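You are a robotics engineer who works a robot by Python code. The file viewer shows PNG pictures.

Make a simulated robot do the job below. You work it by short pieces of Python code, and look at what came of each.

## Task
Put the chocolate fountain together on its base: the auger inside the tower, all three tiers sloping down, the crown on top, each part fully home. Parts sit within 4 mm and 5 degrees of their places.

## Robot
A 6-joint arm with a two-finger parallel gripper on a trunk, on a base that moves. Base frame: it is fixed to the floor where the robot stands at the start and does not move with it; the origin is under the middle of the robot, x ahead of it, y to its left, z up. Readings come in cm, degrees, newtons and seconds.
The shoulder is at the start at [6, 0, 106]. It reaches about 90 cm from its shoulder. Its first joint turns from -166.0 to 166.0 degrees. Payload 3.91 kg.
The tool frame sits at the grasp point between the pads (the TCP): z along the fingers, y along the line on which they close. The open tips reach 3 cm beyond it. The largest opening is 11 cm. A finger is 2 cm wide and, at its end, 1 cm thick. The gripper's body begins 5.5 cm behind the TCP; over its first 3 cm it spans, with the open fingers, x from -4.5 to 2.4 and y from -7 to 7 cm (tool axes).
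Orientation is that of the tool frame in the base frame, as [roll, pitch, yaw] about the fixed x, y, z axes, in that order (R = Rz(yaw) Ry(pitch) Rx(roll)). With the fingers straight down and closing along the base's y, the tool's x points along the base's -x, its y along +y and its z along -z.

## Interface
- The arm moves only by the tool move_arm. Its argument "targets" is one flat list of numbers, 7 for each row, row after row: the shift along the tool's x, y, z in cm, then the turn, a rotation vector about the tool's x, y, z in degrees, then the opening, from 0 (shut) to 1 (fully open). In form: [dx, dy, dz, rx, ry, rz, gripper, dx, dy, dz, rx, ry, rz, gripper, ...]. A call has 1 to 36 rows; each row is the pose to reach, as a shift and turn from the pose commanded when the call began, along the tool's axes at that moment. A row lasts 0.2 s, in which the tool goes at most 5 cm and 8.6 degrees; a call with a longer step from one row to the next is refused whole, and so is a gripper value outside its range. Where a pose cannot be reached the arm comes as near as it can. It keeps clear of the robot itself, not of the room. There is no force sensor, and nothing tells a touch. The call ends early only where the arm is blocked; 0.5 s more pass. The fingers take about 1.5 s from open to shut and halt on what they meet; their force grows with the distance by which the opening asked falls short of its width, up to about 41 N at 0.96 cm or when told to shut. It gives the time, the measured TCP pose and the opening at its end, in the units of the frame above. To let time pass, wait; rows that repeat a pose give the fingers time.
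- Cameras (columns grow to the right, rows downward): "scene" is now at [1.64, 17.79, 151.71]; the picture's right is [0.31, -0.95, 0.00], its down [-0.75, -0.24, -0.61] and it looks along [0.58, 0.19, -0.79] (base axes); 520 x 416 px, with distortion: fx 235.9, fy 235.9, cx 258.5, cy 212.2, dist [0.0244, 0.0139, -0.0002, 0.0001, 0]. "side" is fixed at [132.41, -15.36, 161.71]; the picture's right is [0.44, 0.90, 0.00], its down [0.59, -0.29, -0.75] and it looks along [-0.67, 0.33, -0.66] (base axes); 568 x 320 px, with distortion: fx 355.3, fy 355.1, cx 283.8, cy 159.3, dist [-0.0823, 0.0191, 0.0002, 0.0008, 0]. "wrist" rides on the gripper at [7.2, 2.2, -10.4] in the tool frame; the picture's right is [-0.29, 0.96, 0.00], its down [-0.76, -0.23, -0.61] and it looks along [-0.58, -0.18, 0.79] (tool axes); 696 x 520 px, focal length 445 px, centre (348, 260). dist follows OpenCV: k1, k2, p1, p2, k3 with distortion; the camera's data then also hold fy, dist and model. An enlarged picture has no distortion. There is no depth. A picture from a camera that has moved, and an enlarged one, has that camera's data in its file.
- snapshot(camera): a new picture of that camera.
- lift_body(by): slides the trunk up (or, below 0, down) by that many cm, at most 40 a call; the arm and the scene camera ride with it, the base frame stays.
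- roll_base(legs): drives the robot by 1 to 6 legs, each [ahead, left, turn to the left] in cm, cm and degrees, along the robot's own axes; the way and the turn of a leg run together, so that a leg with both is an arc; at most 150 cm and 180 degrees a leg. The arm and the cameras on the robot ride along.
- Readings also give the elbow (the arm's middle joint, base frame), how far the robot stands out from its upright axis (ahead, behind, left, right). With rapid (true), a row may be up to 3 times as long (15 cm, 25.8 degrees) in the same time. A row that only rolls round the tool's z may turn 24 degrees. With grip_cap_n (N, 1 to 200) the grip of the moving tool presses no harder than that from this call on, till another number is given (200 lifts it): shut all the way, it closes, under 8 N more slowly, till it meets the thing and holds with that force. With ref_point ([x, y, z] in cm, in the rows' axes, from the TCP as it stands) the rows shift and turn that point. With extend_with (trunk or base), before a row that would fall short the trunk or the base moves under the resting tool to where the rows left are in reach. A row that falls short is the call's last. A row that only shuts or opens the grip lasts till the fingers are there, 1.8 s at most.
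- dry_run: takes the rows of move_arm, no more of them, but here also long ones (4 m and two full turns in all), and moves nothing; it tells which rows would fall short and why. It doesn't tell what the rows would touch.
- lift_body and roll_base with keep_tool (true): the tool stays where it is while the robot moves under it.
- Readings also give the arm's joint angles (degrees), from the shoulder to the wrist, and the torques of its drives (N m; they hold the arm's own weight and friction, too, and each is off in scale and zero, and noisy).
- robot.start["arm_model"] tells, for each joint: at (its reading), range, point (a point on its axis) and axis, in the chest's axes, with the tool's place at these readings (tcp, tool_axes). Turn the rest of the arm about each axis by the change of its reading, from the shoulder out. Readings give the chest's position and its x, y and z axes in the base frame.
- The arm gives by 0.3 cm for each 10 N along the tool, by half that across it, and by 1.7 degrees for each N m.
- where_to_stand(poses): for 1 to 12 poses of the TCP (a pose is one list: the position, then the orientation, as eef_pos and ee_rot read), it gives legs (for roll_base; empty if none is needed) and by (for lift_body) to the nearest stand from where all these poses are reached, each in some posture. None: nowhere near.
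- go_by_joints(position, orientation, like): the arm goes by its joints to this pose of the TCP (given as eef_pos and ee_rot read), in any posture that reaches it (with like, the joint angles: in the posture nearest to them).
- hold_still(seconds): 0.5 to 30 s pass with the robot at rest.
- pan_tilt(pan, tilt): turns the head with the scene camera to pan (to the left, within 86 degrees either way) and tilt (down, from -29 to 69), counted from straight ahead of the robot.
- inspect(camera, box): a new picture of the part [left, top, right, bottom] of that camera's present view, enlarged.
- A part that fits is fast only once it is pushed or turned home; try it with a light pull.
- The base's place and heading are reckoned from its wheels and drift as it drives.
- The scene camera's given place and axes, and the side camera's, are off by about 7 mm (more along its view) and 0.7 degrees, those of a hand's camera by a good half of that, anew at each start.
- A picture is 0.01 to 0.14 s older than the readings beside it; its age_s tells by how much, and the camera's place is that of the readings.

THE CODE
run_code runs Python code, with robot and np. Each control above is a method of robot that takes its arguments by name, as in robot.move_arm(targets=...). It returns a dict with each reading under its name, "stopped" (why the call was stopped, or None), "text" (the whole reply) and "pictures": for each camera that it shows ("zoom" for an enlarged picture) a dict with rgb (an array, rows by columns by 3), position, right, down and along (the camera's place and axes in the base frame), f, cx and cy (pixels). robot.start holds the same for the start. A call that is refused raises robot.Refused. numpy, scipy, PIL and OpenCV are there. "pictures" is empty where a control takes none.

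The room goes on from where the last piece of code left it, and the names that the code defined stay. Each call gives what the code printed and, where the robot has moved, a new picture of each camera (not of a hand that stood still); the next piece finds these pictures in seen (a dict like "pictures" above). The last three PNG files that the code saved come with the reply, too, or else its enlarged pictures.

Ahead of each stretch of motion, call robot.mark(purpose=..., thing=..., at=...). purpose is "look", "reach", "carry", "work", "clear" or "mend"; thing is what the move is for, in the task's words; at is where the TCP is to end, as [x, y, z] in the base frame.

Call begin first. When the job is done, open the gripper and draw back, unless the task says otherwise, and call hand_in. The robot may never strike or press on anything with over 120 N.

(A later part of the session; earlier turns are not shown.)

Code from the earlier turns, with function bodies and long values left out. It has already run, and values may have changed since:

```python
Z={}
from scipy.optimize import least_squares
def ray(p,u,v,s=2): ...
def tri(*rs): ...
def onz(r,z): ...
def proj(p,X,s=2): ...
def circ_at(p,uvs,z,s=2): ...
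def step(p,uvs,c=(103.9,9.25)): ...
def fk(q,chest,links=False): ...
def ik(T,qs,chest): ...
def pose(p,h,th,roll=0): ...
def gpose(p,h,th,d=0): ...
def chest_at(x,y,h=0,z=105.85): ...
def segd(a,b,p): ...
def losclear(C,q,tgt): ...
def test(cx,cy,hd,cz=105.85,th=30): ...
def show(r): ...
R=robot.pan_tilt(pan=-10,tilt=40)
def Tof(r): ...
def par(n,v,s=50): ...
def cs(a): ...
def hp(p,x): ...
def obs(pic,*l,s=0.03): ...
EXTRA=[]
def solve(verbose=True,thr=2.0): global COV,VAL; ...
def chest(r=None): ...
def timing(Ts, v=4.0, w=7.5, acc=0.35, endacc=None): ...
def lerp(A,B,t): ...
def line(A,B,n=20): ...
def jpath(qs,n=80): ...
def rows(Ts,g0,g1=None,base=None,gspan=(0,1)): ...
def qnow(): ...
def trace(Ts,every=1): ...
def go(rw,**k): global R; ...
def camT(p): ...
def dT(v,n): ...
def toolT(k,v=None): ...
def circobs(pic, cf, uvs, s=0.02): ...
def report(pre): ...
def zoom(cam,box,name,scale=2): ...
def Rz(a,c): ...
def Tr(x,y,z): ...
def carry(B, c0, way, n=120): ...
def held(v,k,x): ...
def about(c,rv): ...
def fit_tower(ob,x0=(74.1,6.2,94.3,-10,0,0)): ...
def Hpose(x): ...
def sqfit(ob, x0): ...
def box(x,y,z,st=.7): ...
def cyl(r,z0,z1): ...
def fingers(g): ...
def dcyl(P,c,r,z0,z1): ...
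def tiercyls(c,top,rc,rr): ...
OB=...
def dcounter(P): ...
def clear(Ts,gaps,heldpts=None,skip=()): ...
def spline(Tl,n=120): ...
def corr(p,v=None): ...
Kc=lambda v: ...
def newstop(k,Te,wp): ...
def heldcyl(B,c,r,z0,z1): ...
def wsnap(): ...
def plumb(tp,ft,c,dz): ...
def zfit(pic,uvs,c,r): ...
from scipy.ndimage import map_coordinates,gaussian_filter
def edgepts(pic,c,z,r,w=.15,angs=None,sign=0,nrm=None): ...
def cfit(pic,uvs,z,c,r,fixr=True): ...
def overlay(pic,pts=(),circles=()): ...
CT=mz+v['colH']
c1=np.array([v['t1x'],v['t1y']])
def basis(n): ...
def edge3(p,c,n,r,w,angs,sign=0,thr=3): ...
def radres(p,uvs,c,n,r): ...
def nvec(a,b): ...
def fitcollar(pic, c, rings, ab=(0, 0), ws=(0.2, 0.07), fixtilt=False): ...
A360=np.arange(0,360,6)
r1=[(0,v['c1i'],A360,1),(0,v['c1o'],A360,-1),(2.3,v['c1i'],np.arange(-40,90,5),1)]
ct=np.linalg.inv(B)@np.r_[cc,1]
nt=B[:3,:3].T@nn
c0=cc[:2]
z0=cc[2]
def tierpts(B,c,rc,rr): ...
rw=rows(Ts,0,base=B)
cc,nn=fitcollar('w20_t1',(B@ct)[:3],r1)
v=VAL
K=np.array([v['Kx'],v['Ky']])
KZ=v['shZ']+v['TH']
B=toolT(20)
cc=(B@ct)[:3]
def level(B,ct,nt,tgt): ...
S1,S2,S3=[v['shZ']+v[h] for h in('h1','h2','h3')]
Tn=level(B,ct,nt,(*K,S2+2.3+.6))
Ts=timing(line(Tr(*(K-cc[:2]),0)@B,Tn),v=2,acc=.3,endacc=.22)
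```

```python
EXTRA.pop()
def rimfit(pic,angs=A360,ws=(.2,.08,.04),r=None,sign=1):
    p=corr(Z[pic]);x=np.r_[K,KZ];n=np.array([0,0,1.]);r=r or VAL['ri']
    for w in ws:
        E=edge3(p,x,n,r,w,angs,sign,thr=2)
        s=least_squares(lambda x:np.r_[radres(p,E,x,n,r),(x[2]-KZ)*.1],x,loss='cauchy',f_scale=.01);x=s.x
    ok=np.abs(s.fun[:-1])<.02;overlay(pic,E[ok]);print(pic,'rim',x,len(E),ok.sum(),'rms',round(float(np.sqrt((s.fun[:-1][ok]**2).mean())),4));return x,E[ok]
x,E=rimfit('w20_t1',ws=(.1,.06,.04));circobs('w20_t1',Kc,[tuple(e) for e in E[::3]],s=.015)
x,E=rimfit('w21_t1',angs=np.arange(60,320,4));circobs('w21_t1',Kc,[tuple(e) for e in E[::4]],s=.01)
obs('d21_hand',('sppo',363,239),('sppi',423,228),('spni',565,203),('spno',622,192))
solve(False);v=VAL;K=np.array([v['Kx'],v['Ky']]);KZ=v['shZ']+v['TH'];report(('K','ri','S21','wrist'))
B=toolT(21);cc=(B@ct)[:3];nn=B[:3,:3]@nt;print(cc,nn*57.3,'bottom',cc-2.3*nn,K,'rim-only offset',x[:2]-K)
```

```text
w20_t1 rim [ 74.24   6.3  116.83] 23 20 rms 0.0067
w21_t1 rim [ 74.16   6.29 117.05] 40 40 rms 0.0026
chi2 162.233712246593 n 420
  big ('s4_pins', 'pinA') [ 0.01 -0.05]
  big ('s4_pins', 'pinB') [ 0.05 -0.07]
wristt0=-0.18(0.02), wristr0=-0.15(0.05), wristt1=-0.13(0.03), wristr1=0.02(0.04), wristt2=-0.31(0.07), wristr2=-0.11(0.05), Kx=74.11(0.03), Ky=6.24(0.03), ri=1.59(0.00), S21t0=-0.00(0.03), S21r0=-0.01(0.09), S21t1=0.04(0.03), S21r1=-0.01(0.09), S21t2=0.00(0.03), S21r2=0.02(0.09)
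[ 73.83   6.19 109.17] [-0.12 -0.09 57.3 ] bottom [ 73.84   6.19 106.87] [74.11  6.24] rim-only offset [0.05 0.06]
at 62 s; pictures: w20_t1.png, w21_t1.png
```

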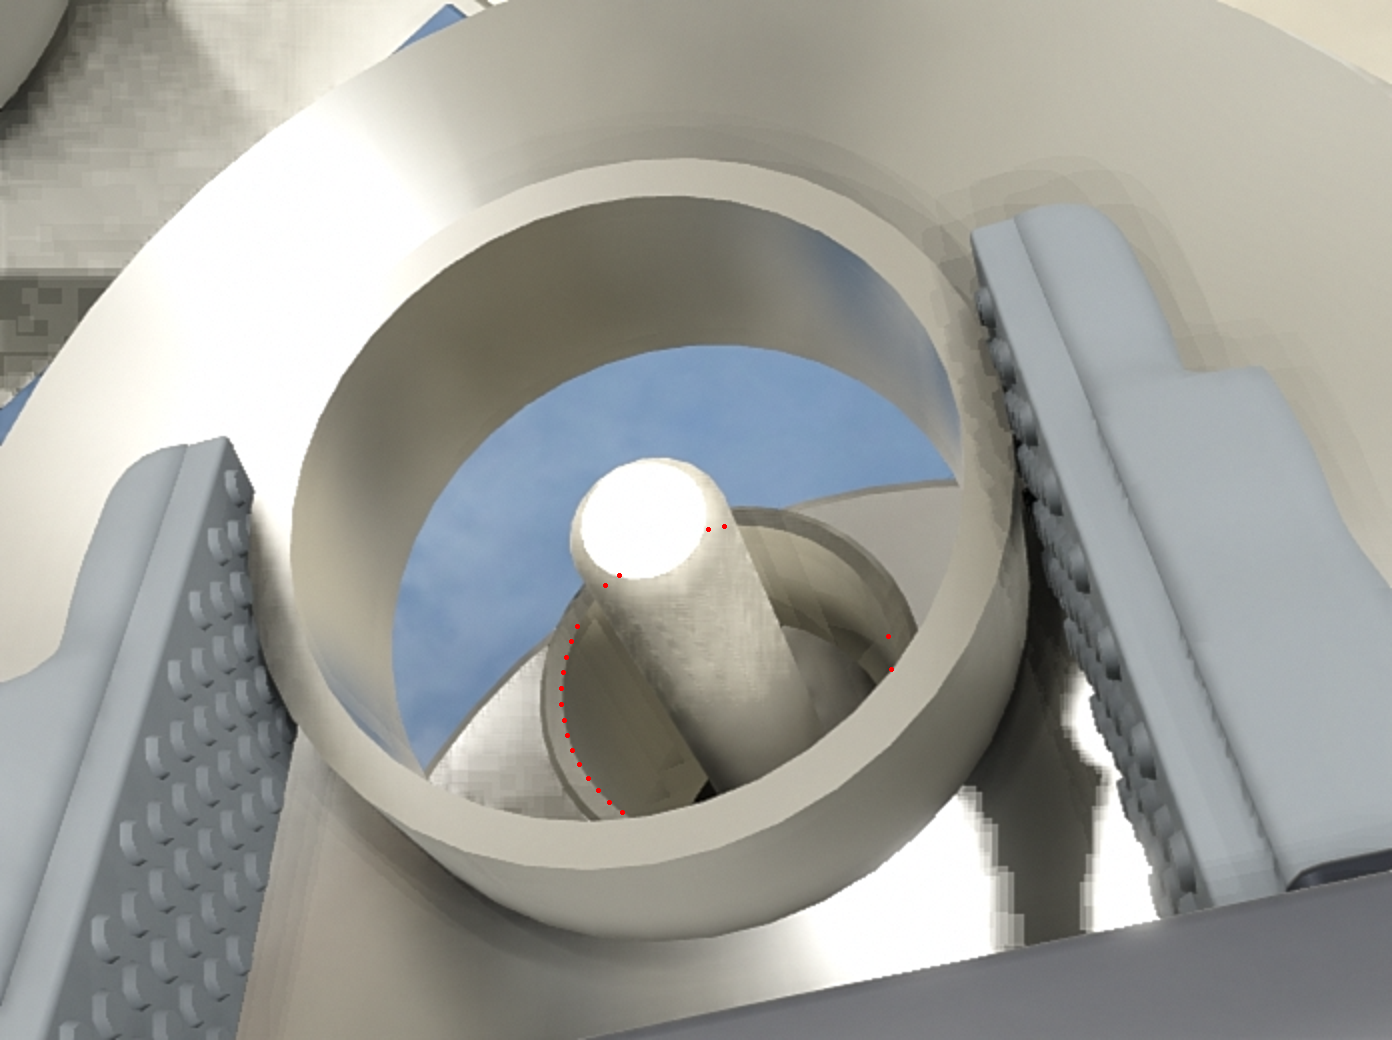

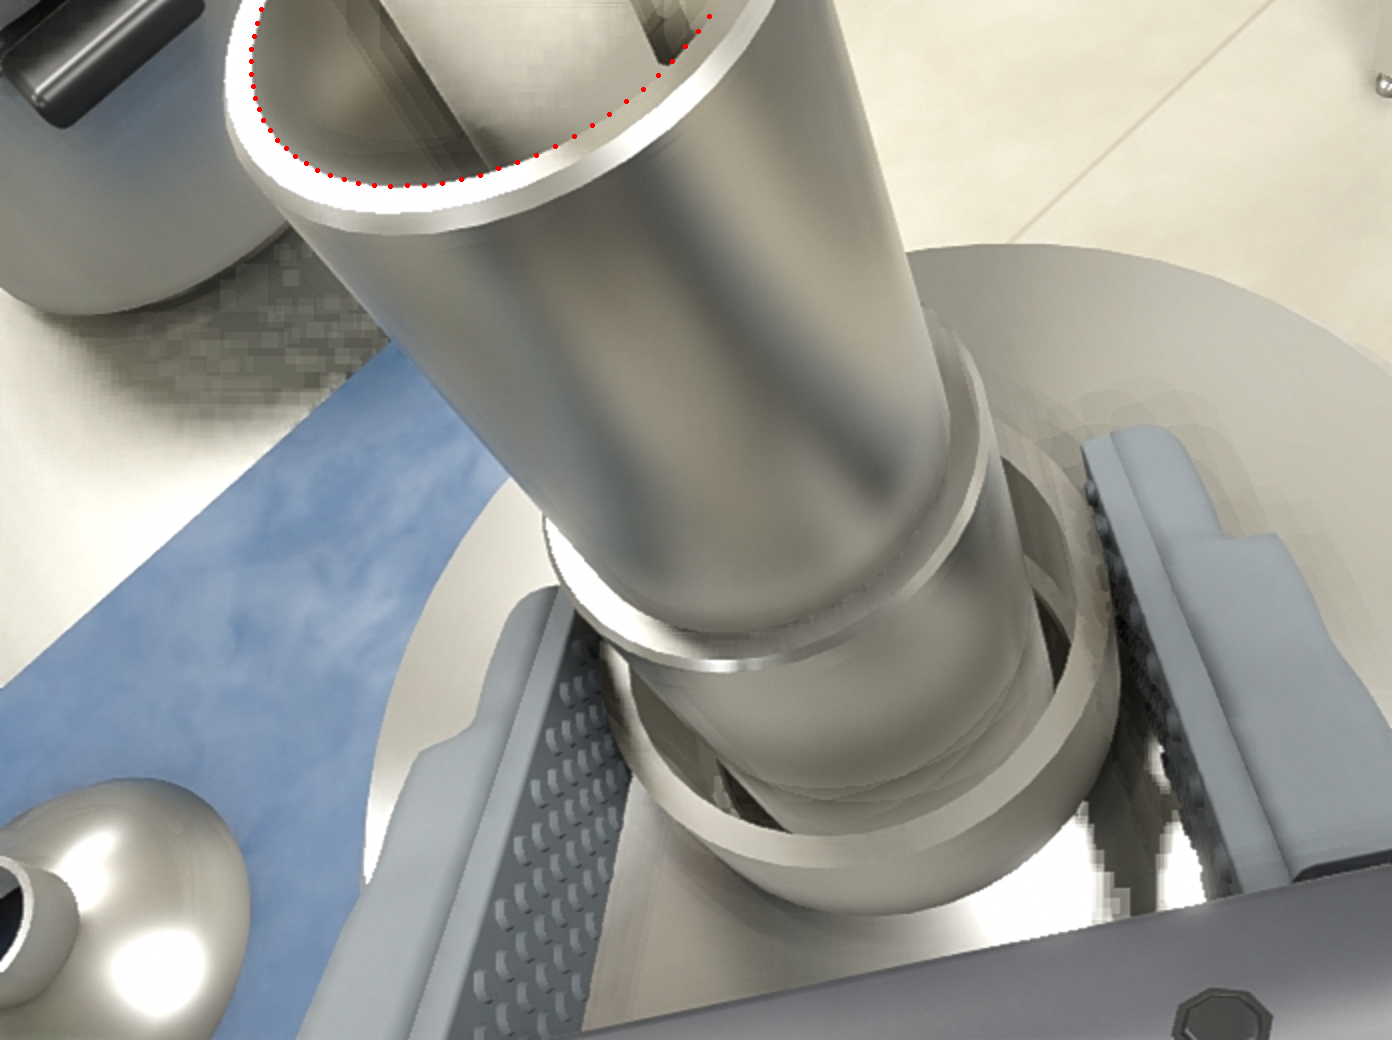

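```python
del EXTRA[-2]
solve(False);v=VAL;K=np.array([v['Kx'],v['Ky']]);KZ=v['shZ']+v['TH'];S1,S2,S3=[v['shZ']+v[h] for h in('h1','h2','h3')]
r1=[(0,v['c1i'],A360,1),(0,v['c1o'],A360,-1),(2.3,v['c1i'],np.arange(-40,90,5),0)]
B=toolT(20);cc,nn=fitcollar('w20_t1',(B@ct)[:3],r1);ct=np.linalg.inv(B)@np.r_[cc,1];nt=B[:3,:3].T@nn;print(ct,nt)
B=toolT(21);cc=(B@ct)[:3];print(cc,K)
Tn=level(B,ct,nt,(*K,S2+2.3+.28))
go(rows([lerp(B,Tn,t) for t in(.4,.8,1,1)],0,base=B));print(Tn[:3,3])
def relcheck(k,angs=np.arange(60,320,4)):
    zoom('wrist',[60,0,540,360],f'w{k}_t');newstop(k,Tof(R),Z[f'w{k}_t'])
    x,E=rimfit(f'w{k}_t',angs=angs);B=Tr(*(np.r_[K,KZ]-x))@toolT(k);cc=(B@ct)[:3];nn=B[:3,:3]@nt
    print('collar top',cc,'tilt',nn[:2]*57.3,'bottom offset',(cc-2.3*nn)[:2]-K);return B
B=relcheck(22)
```

```text
chi2 159.72491379931697 n 413
  big ('s4_pins', 'pinA') [ 0.01 -0.05]
  big ('s4_pins', 'pinB') [ 0.05 -0.07]
w20_t1 collar [ 74.04   6.31 121.12  -0.22  -0.01] n [55, 47, 23] inl 0.96 rms 0.0055
[ 0.22 -0.01  1.84  1.  ] [ 0.87  0.   -0.5 ]
[ 73.85   6.18 109.18] [74.11  6.24]
{'stopped': None, 'time_s': 62.7, 'eef_pos': [72.63, 6.49, 109.59], 'ee_rot': [179.7, -60.2, -7.0], 'finger_gap': 5.86, 'joint angles': [-13.1, 12.2, 0.0, 114.2, 93.4, -38.1, 112.1], 'joint torques': [-0.45, -14.38, 0.07, -10.04, -0.65, -0.57, 0.01], 'robot x, y, heading': [25.88, -12.51, 24.6], 'chest position': [25.71, -12.18, 106.01]}
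[ 72.42   6.45 109.6 ]
w22_t (520, 696, 3) 643.4 [ 66.93   4.87 120.96] 
w22_t rim [ 74.2    6.21 117.01] 39 39 rms 0.0027
collar top [ 74.22   6.22 108.9 ] tilt [-0.22  0.01] bottom offset [ 0.12 -0.01]
at 63 s; pictures: scene, wrist, side, w20_t1.png, w22_t.png
```

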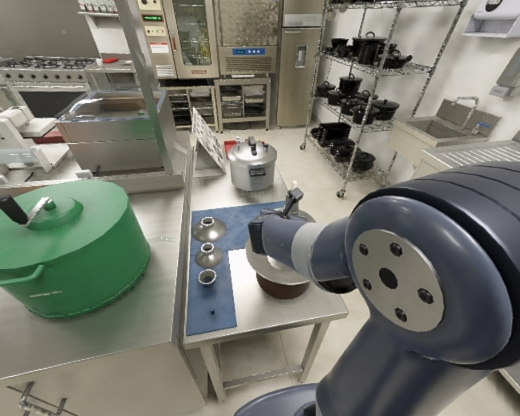

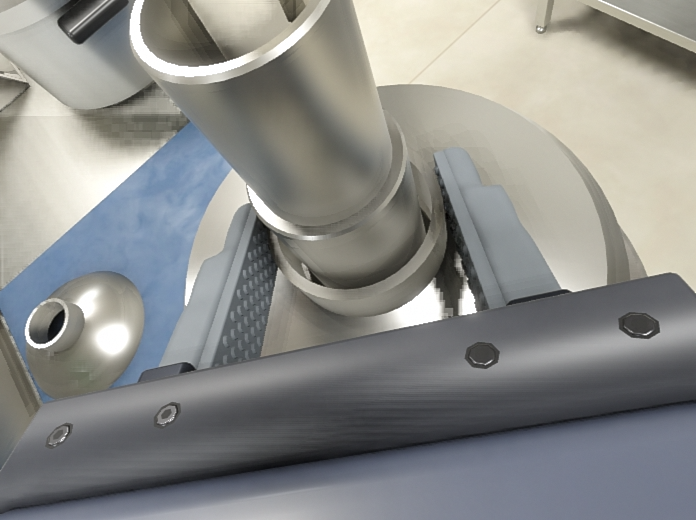

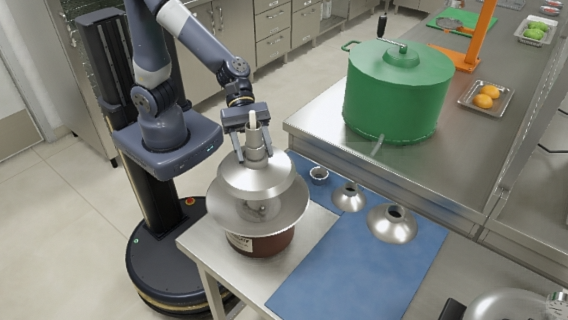

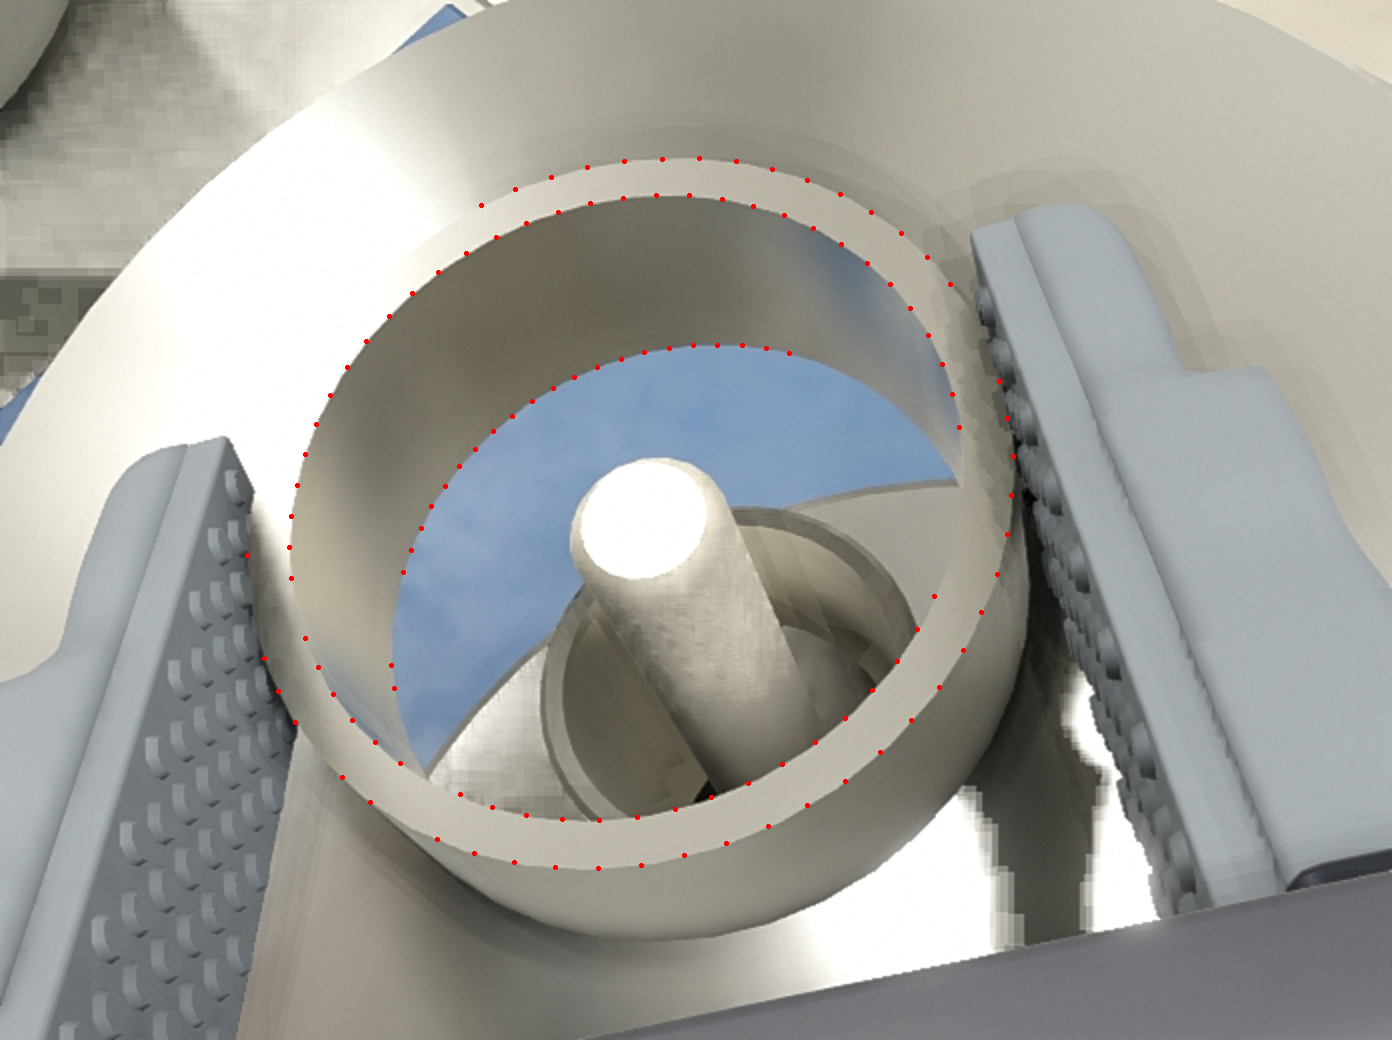

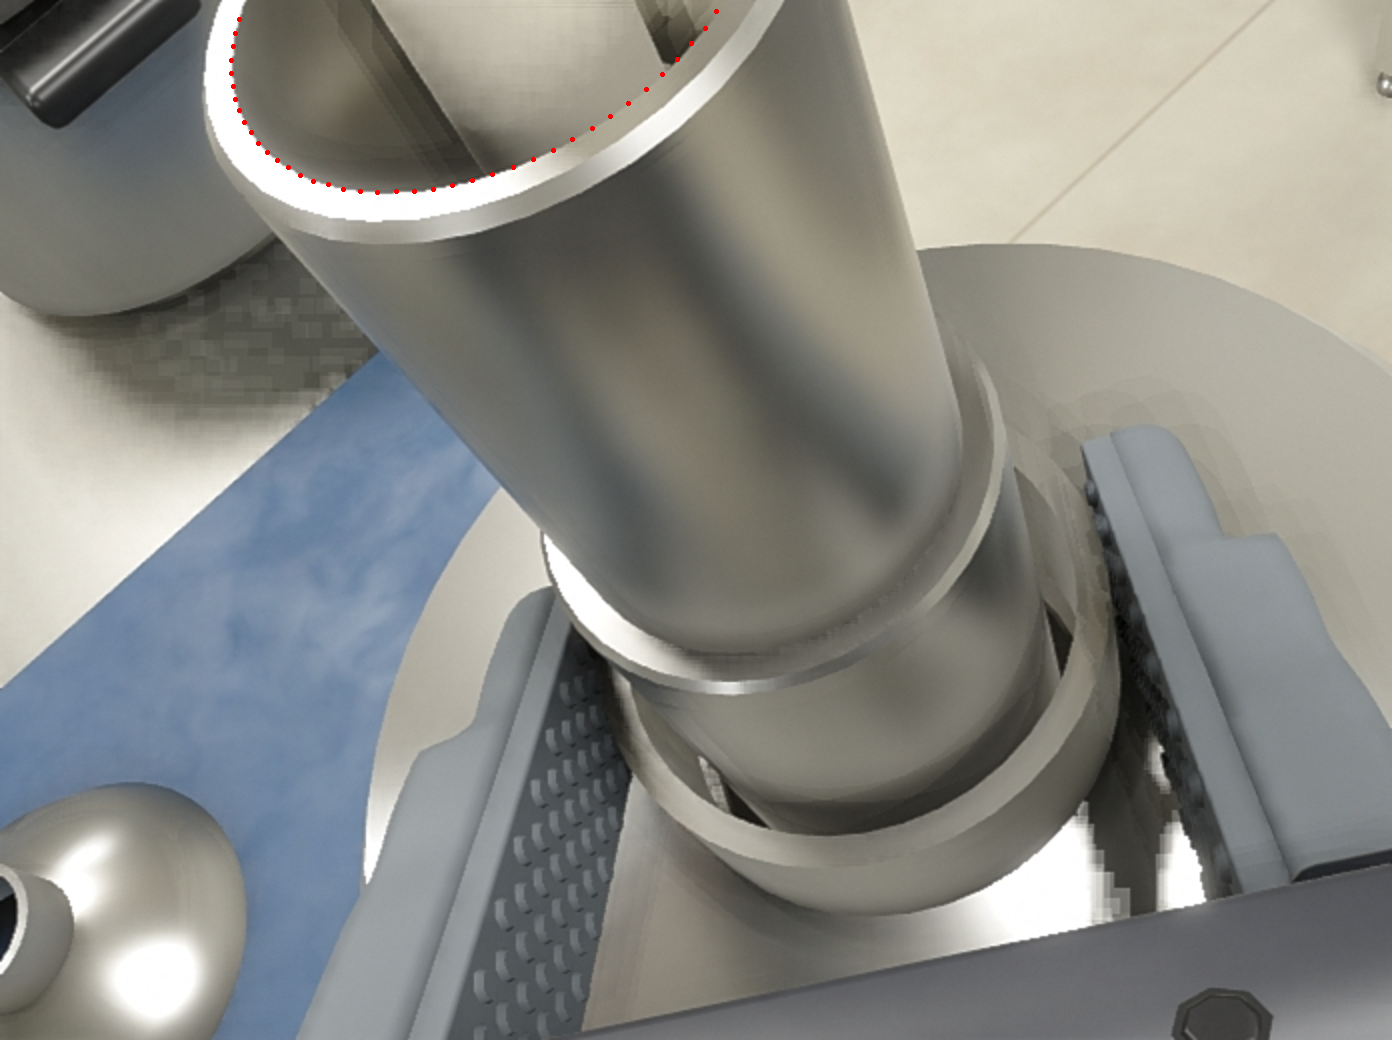

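```python
Ts=[Tr(-.11,.01,-z)@B for z in(.05,.15,.3,.5,.75,1.0)]
go(rows(Ts,0,base=B));Tn=Ts[-1];print(Tn[:3,3])
B=relcheck(23)
```

```text
{'stopped': None, 'time_s': 64.2, 'eef_pos': [72.51, 6.45, 108.75], 'ee_rot': [179.3, -59.7, -6.8], 'finger_gap': 5.86, 'joint angles': [-13.2, 13.3, 0.0, 114.6, 92.4, -37.9, 113.7], 'joint torques': [-0.29, -14.83, -0.26, -8.86, -0.62, -0.6, -0.03], 'robot x, y, heading': [25.88, -12.51, 24.6], 'chest position': [25.71, -12.17, 106.01]}
[ 72.42   6.44 108.62]
w23_t (520, 696, 3) 643.4 [ 66.96   5.08 120.21] 
w23_t rim [ 74.09   6.21 117.08] 15 15 rms 0.0029
collar top [ 74.23   6.31 108.  ] tilt [0.28 0.12] bottom offset [0.11 0.07]
at 64 s; pictures: scene, wrist, side, w23_t.png
```

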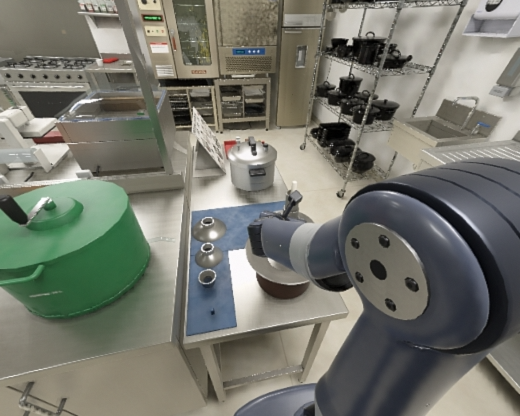

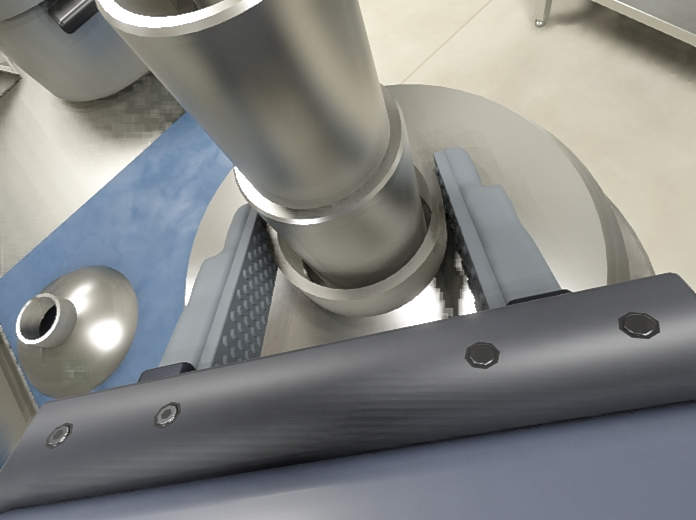

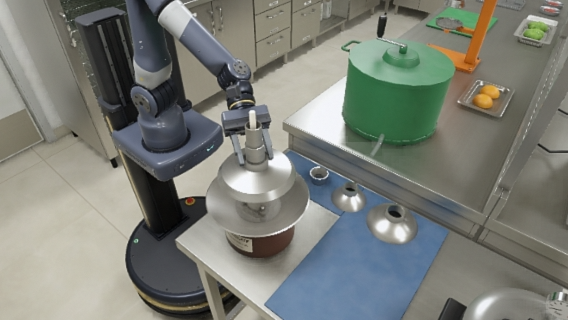

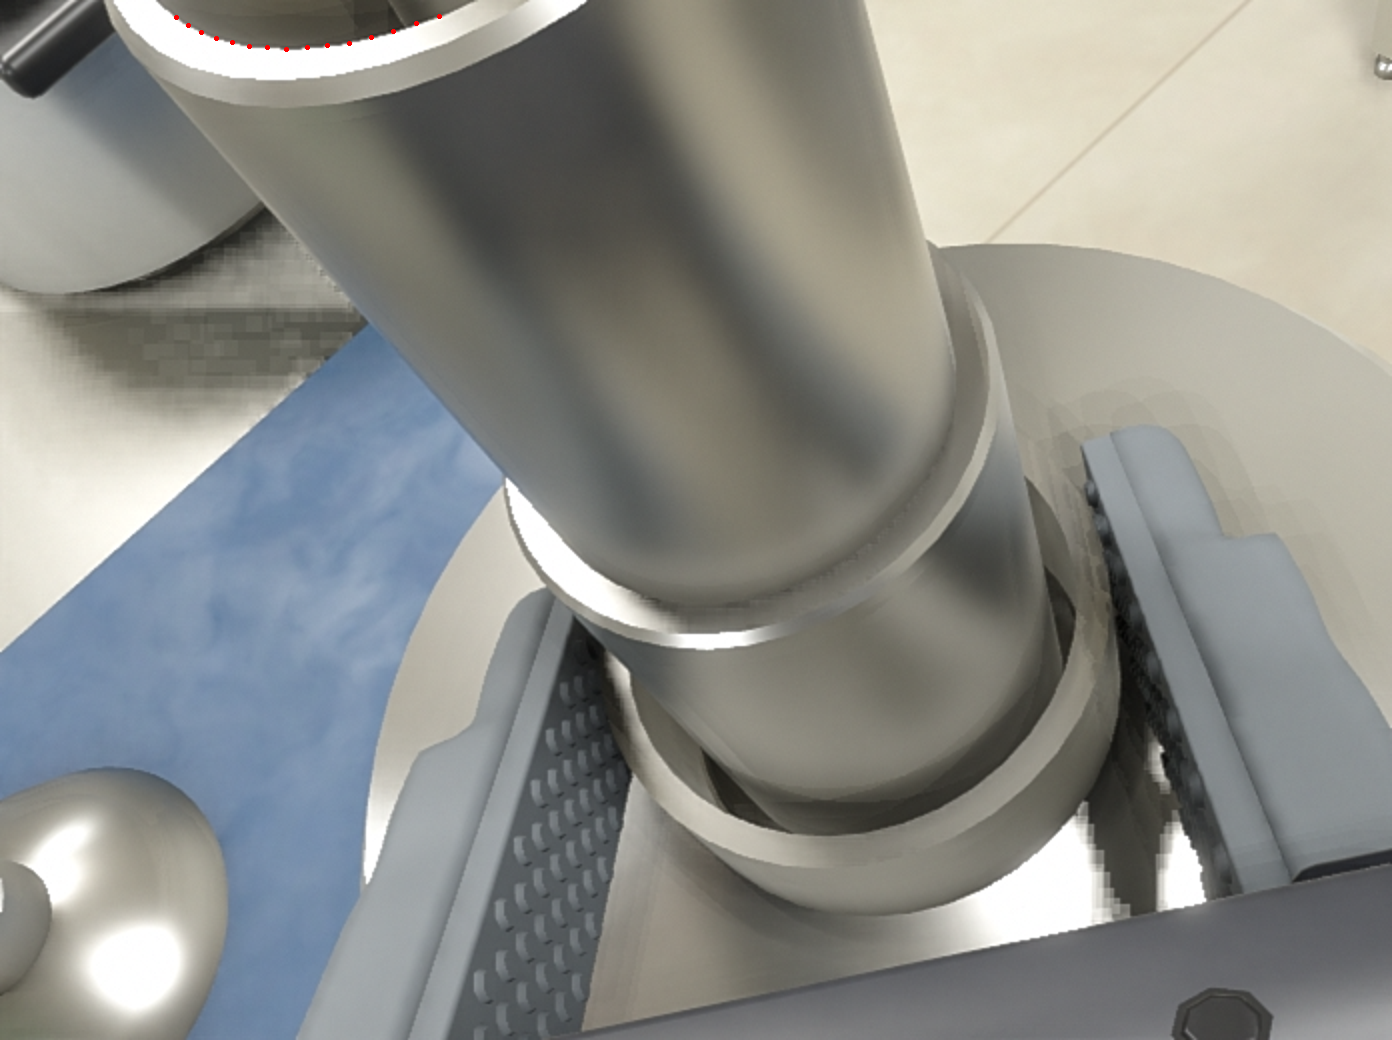

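```python
cc=(B@ct)[:3];dzz=cc[2]-(S1+2.3)+.15
Ts=timing(line(Tr(-.05,-.03,0)@B,Tr(-.05,-.03,-dzz)@B),v=1.0,acc=.35,endacc=.25)
go(rows(Ts,0,base=B));Tn=Ts[-1];print(Tn[:3,3])
zoom('wrist',[60,0,540,360],'w24_t');newstop(24,Tof(R),Z['w24_t'])
zoom('side',[215,105,305,200],'d24_hand')
B=toolT(24);print((B@ct)[:3],S1+2.3)
```

```text
{'stopped': None, 'time_s': 66.1, 'eef_pos': [72.49, 6.61, 103.16], 'ee_rot': [179.4, -59.8, -6.8], 'finger_gap': 5.86, 'joint angles': [-13.2, 21.3, 0.0, 118.1, 77.8, -39.0, 132.3], 'joint torques': [-0.62, -14.79, -0.08, -6.08, -0.23, -0.68, -0.11], 'robot x, y, heading': [25.88, -12.51, 24.6], 'chest position': [25.71, -12.17, 106.02]}
[ 72.49   6.49 103.07]
w24_t (520, 696, 3) 643.4 [ 66.82   5.08 114.82] 
d24_hand (319, 568, 3) 1187.1 [132.41 -15.36 161.71] 
[ 74.14   6.36 102.51] 102.48708501349226
at 66 s; pictures: scene, wrist, side, w24_t.png, d24_hand.png
```

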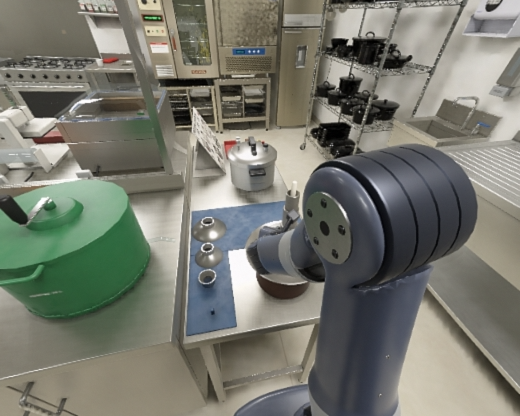

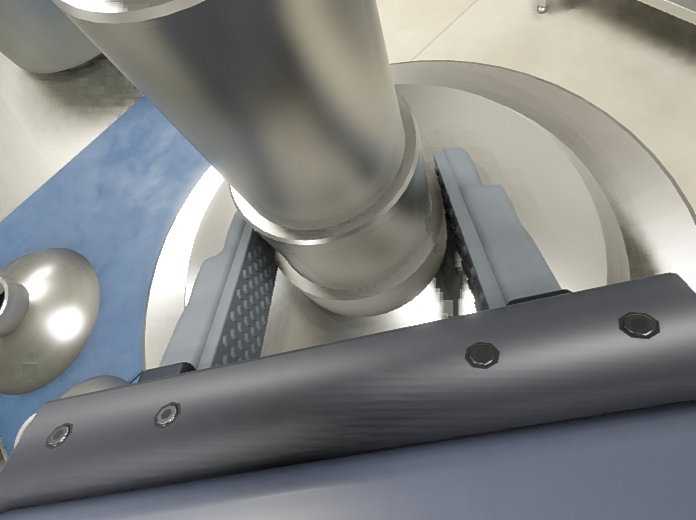

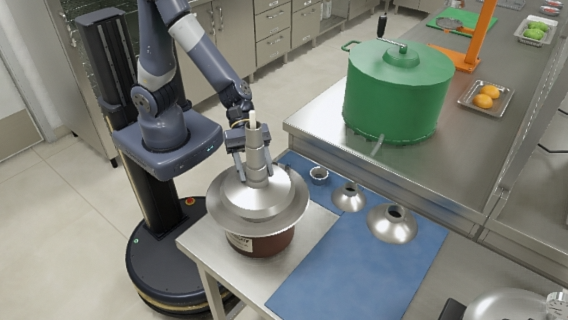

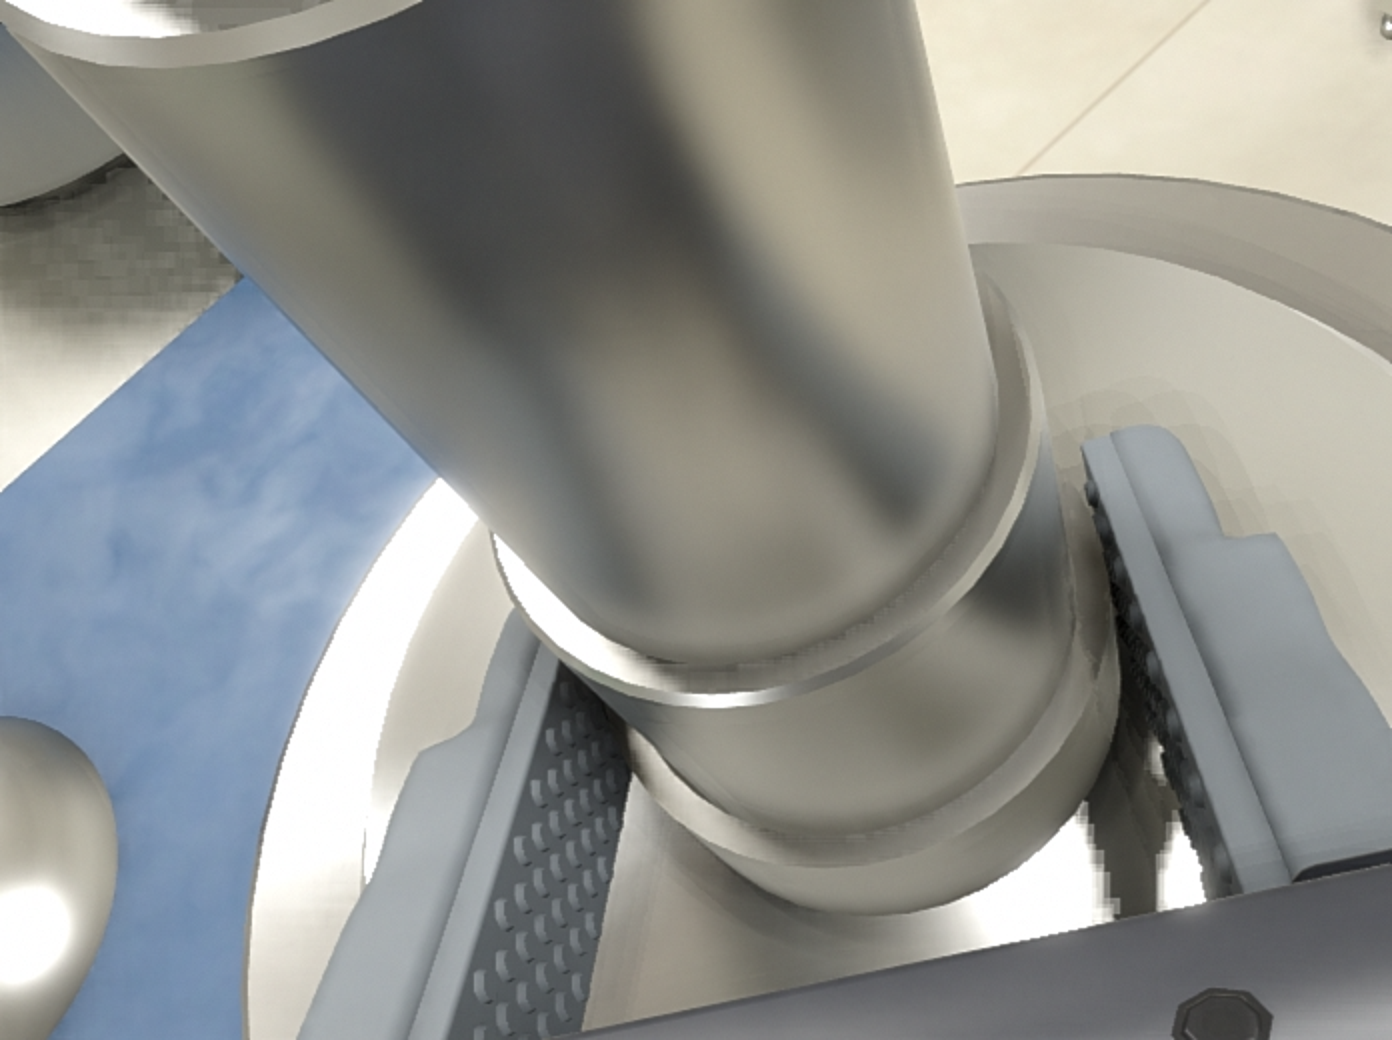

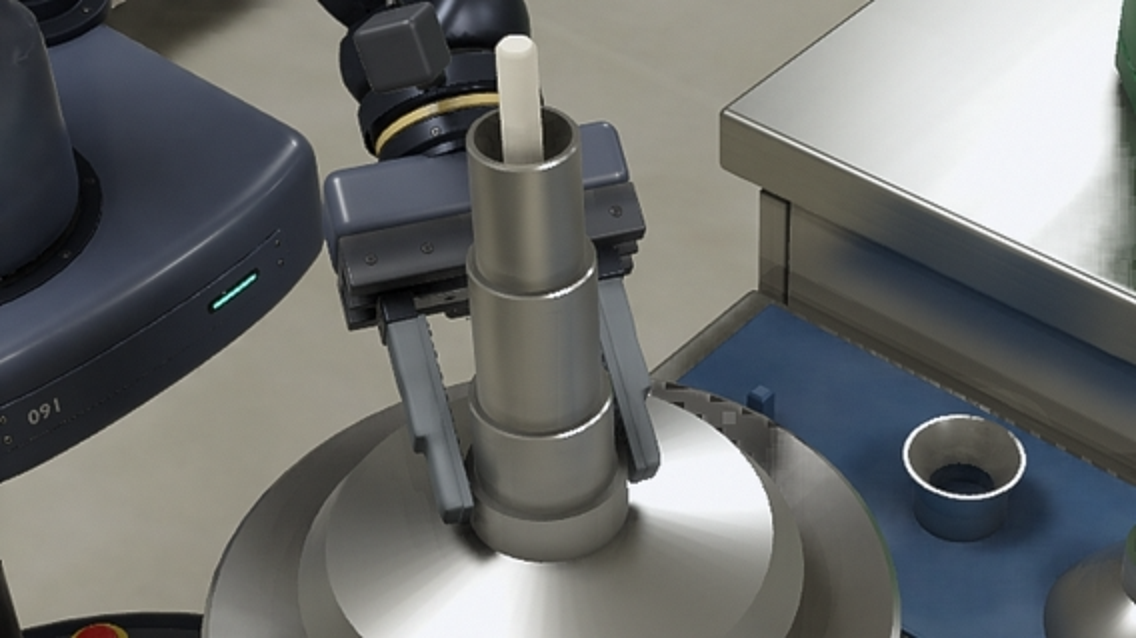

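```python
v=VAL;mz=v['matZ'];CT=mz+v['colH']
c2=np.array([v['t2x'],v['t2y']]);c3=np.array([v['t3x'],v['t3y']]);c4=np.array([v['crx'],v['cry']])
OB['t1']=tiercyls(K,102.5,2.95,9.5);OB['spout']=[((71,44.9),1,90,93),((70.5,48),1,90,96)];OB['spinner']=[((61,62),15.5,90,118)]
B=Tn;Out=B@Tr(0,0,-7)
Pre=gpose((*c2,CT-.35),27,30,8.5)
T1=timing(line(B,Out),v=3.5,acc=.4,endacc=.5)
T2=timing(spline([Out,pose([66,13,107],0,30),pose([70,25,104],14,30),pose([78,35.5,95.5],25,30),Pre]),v=4.2,w=7,acc=.45,endacc=.3)
clear(T1,8);clear(T2,8);trace(T1+T2)
G=gpose((*c2,CT-.35),27,30,1.8);clear(line(Pre,G,6),7.5)
print(robot.dry_run(targets=rows(T1+T2,.73,base=B))['text'])
```

```text
{('body', 'tower'): (3.8, 0), ('body', 't1'): (3.4, 0), ('fing', 'tower'): (1.4, 0), ('fing', 't1'): (0.5, 0)}
{('fing', 'tower'): (2.6, 1), ('fing', 't1'): (3.8, 1), ('body', 't3'): (2.7, 12), ('body', 'counter'): (3.8, 12), ('fing', 'counter'): (3.8, 11)}
0 [ 71.7   6.6 103.5] [-14.  20. 119.  79. -40. 131.] 0.0 wr [ 54.   9. 114.] cam [ 66.   5. 115.] fa 20.1
1 [ 69.8   6.8 104.6] [-17.  17. 120.  84. -41. 128.] 0.0 wr [ 52.   9. 115.] cam [ 64.   5. 116.] fa 22.0
2 [ 67.5   7.2 106. ] [-21.  13. 122.  89. -44. 124.] 0.0 wr [ 50.   9. 116.] cam [ 62.   6. 118.] fa 24.4
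3 [ 66.5   7.3 106.6] [-23.  11. 123.  92. -45. 123.] 0.0 wr [ 49.  10. 117.] cam [ 61.   6. 118.] fa 25.4
4 [ 66.3   8.5 106.8] [-24.  11. 122.  92. -45. 122.] 0.0 wr [ 49.  10. 117.] cam [ 61.   7. 118.] fa 25.8
5 [ 66.   11.5 107. ] [-27.  13. 120.  92. -44. 122.] 0.0 wr [ 48.  12. 117.] cam [ 61.  10. 118.] fa 26.5
6 [ 66.3  15.5 106.8] [-30.  16. 117.  91. -43. 121.] 0.0 wr [ 49.  15. 117.] cam [ 61.  13. 118.] fa 26.9
7 [ 67.4  19.3 106. ] [-30.  20. 112.  88. -40. 122.] 0.0 wr [ 50.  17. 116.] cam [ 62.  16. 117.] fa 26.6
8 [ 68.9  22.8 104.9] [-30.  25. 108.  84. -37. 123.] 0.0 wr [ 52.  19. 115.] cam [ 64.  20. 116.] fa 26.1
9 [ 70.6  26.1 103.5] [-30.  30. 103.  80. -34. 124.] 0.0 wr [ 53.  21. 114.] cam [ 66.  23. 115.] fa 25.7
10 [ 72.5  29.1 101.7] [-29.  36.  98.  76. -31. 126.] 0.0 wr [ 56.  23. 112.] cam [ 68.  25. 113.] fa 25.1
11 [74.5 31.8 99.6] [-28.  42.  92.  71. -28. 128.] 0.0 wr [ 58.  25. 110.] cam [ 70.  28. 111.] fa 24.4
12 [76.6 34.2 97.2] [-27.  47.  86.  67. -26. 130.] 0.0 wr [ 60.  27. 107.] cam [ 73.  30. 109.] fa 23.7
13 [78.8 36.2 94.4] [-26.  53.  80.  63. -24. 132.] 0.0 wr [ 63.  29. 105.] cam [ 75.  32. 106.] fa 23.0
14 [80.4 37.4 92. ] [-25.  58.  76.  60. -23. 134.] 0.0 wr [ 65.  30. 102.] cam [ 77.  33. 103.] fa 22.4
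15 [81.5 38.1 90.3] [-24.  61.  73.  59. -22. 135.] 0.0 wr [ 66.  30. 101.] cam [ 78.  34. 102.] fa 22.0
16 [81.9 38.3 89.6] [-24.  63.  71.  58. -22. 135.] 0.0 wr [ 66.  30. 100.] cam [ 78.  34. 101.] fa 21.9
{('body', 't3'): (1.5, 5), ('body', 'counter'): (3.6, 5), ('fing', 't2'): (0.1, 5), ('fing', 'counter'): (3.9, 5), ('body', 't2'): (3.4, 5), ('fing', 'table'): (3.4, 5)}
every row is in reach
at 66 s; pictures: scene, wrist, side
```

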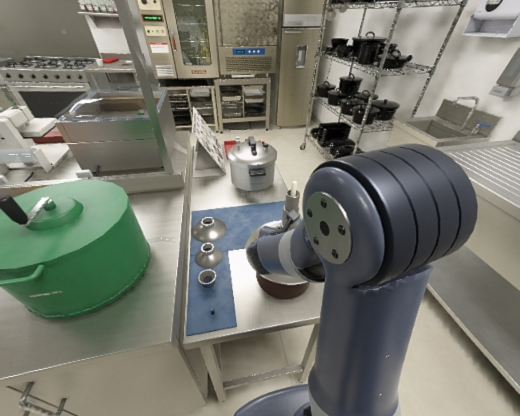

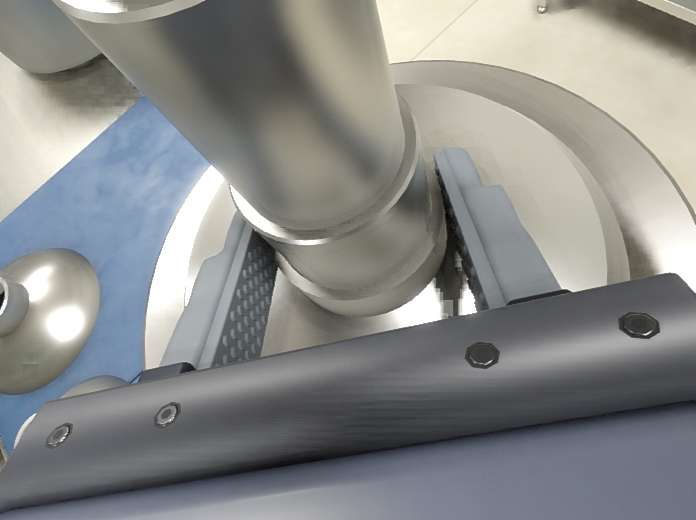

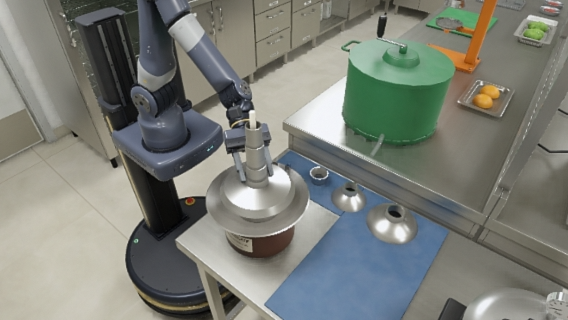

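```python
robot.mark(purpose='clear',thing='largest tier',at=Out[:3,3].round(1).tolist())
go([0,0,0,0,0,0,.73]+rows(T1,.73,base=B))
if R['stopped'] is None:
    robot.mark(purpose='reach',thing='middle tier',at=Pre[:3,3].round(1).tolist())
    go(rows(T2,.73,base=Tof(R)));print(Pre[:3,3])
    zoom('wrist',[255,60,455,220],'w25_t2');newstop(25,Tof(R),Z['w25_t2'])
    r2=[(0,v['c2i'],A360,1),(0,v['c2o'],A360,0),(2.3,v['c2i'],np.arange(-20,90,5),0)]
    cc,nn=fitcollar('w25_t2',np.r_[c2,CT],r2,ws=(.17,.07));print(c2,CT)
    zoom('side',[200,105,310,240],'d25_f')
```

```text
{'stopped': None, 'time_s': 68.5, 'eef_pos': [66.56, 7.47, 106.43], 'ee_rot': [179.4, -59.9, -6.7], 'finger_gap': 8.04, 'joint angles': [-22.8, 11.2, 0.0, 122.8, 91.3, -45.1, 123.4], 'joint torques': [0.07, -11.04, 0.07, -7.44, -0.42, -0.54, 0.01], 'robot x, y, heading': [25.88, -12.51, 24.6], 'chest position': [25.69, -12.18, 106.01]}
{'stopped': None, 'time_s': 72.2, 'eef_pos': [81.67, 38.0, 89.65], 'ee_rot': [179.9, -59.9, 26.9], 'finger_gap': 8.04, 'joint angles': [-24.2, 61.8, 0.0, 72.6, 58.2, -22.5, 135.4], 'joint torques': [0.12, -32.25, -0.01, -7.48, -0.24, -0.73, -0.02], 'robot x, y, heading': [25.88, -12.51, 24.6], 'chest position': [25.85, -12.19, 106.01]}
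[81.87 38.3  89.61]
w25_t2 (520, 696, 3) 1447.7 [ 77.87  33.63 101.21] 
w25_t2 collar [88.54 41.77 85.57 -0.21 -0.08] n [60, 60, 22] inl 1.0 rms 0.0082
[88.43 41.64] 85.71338434556385
d25_f (319, 568, 3) 832.7 [132.41 -15.36 161.71]
at 72 s; pictures: scene, wrist, side, w25_t2.png, d25_f.png
```

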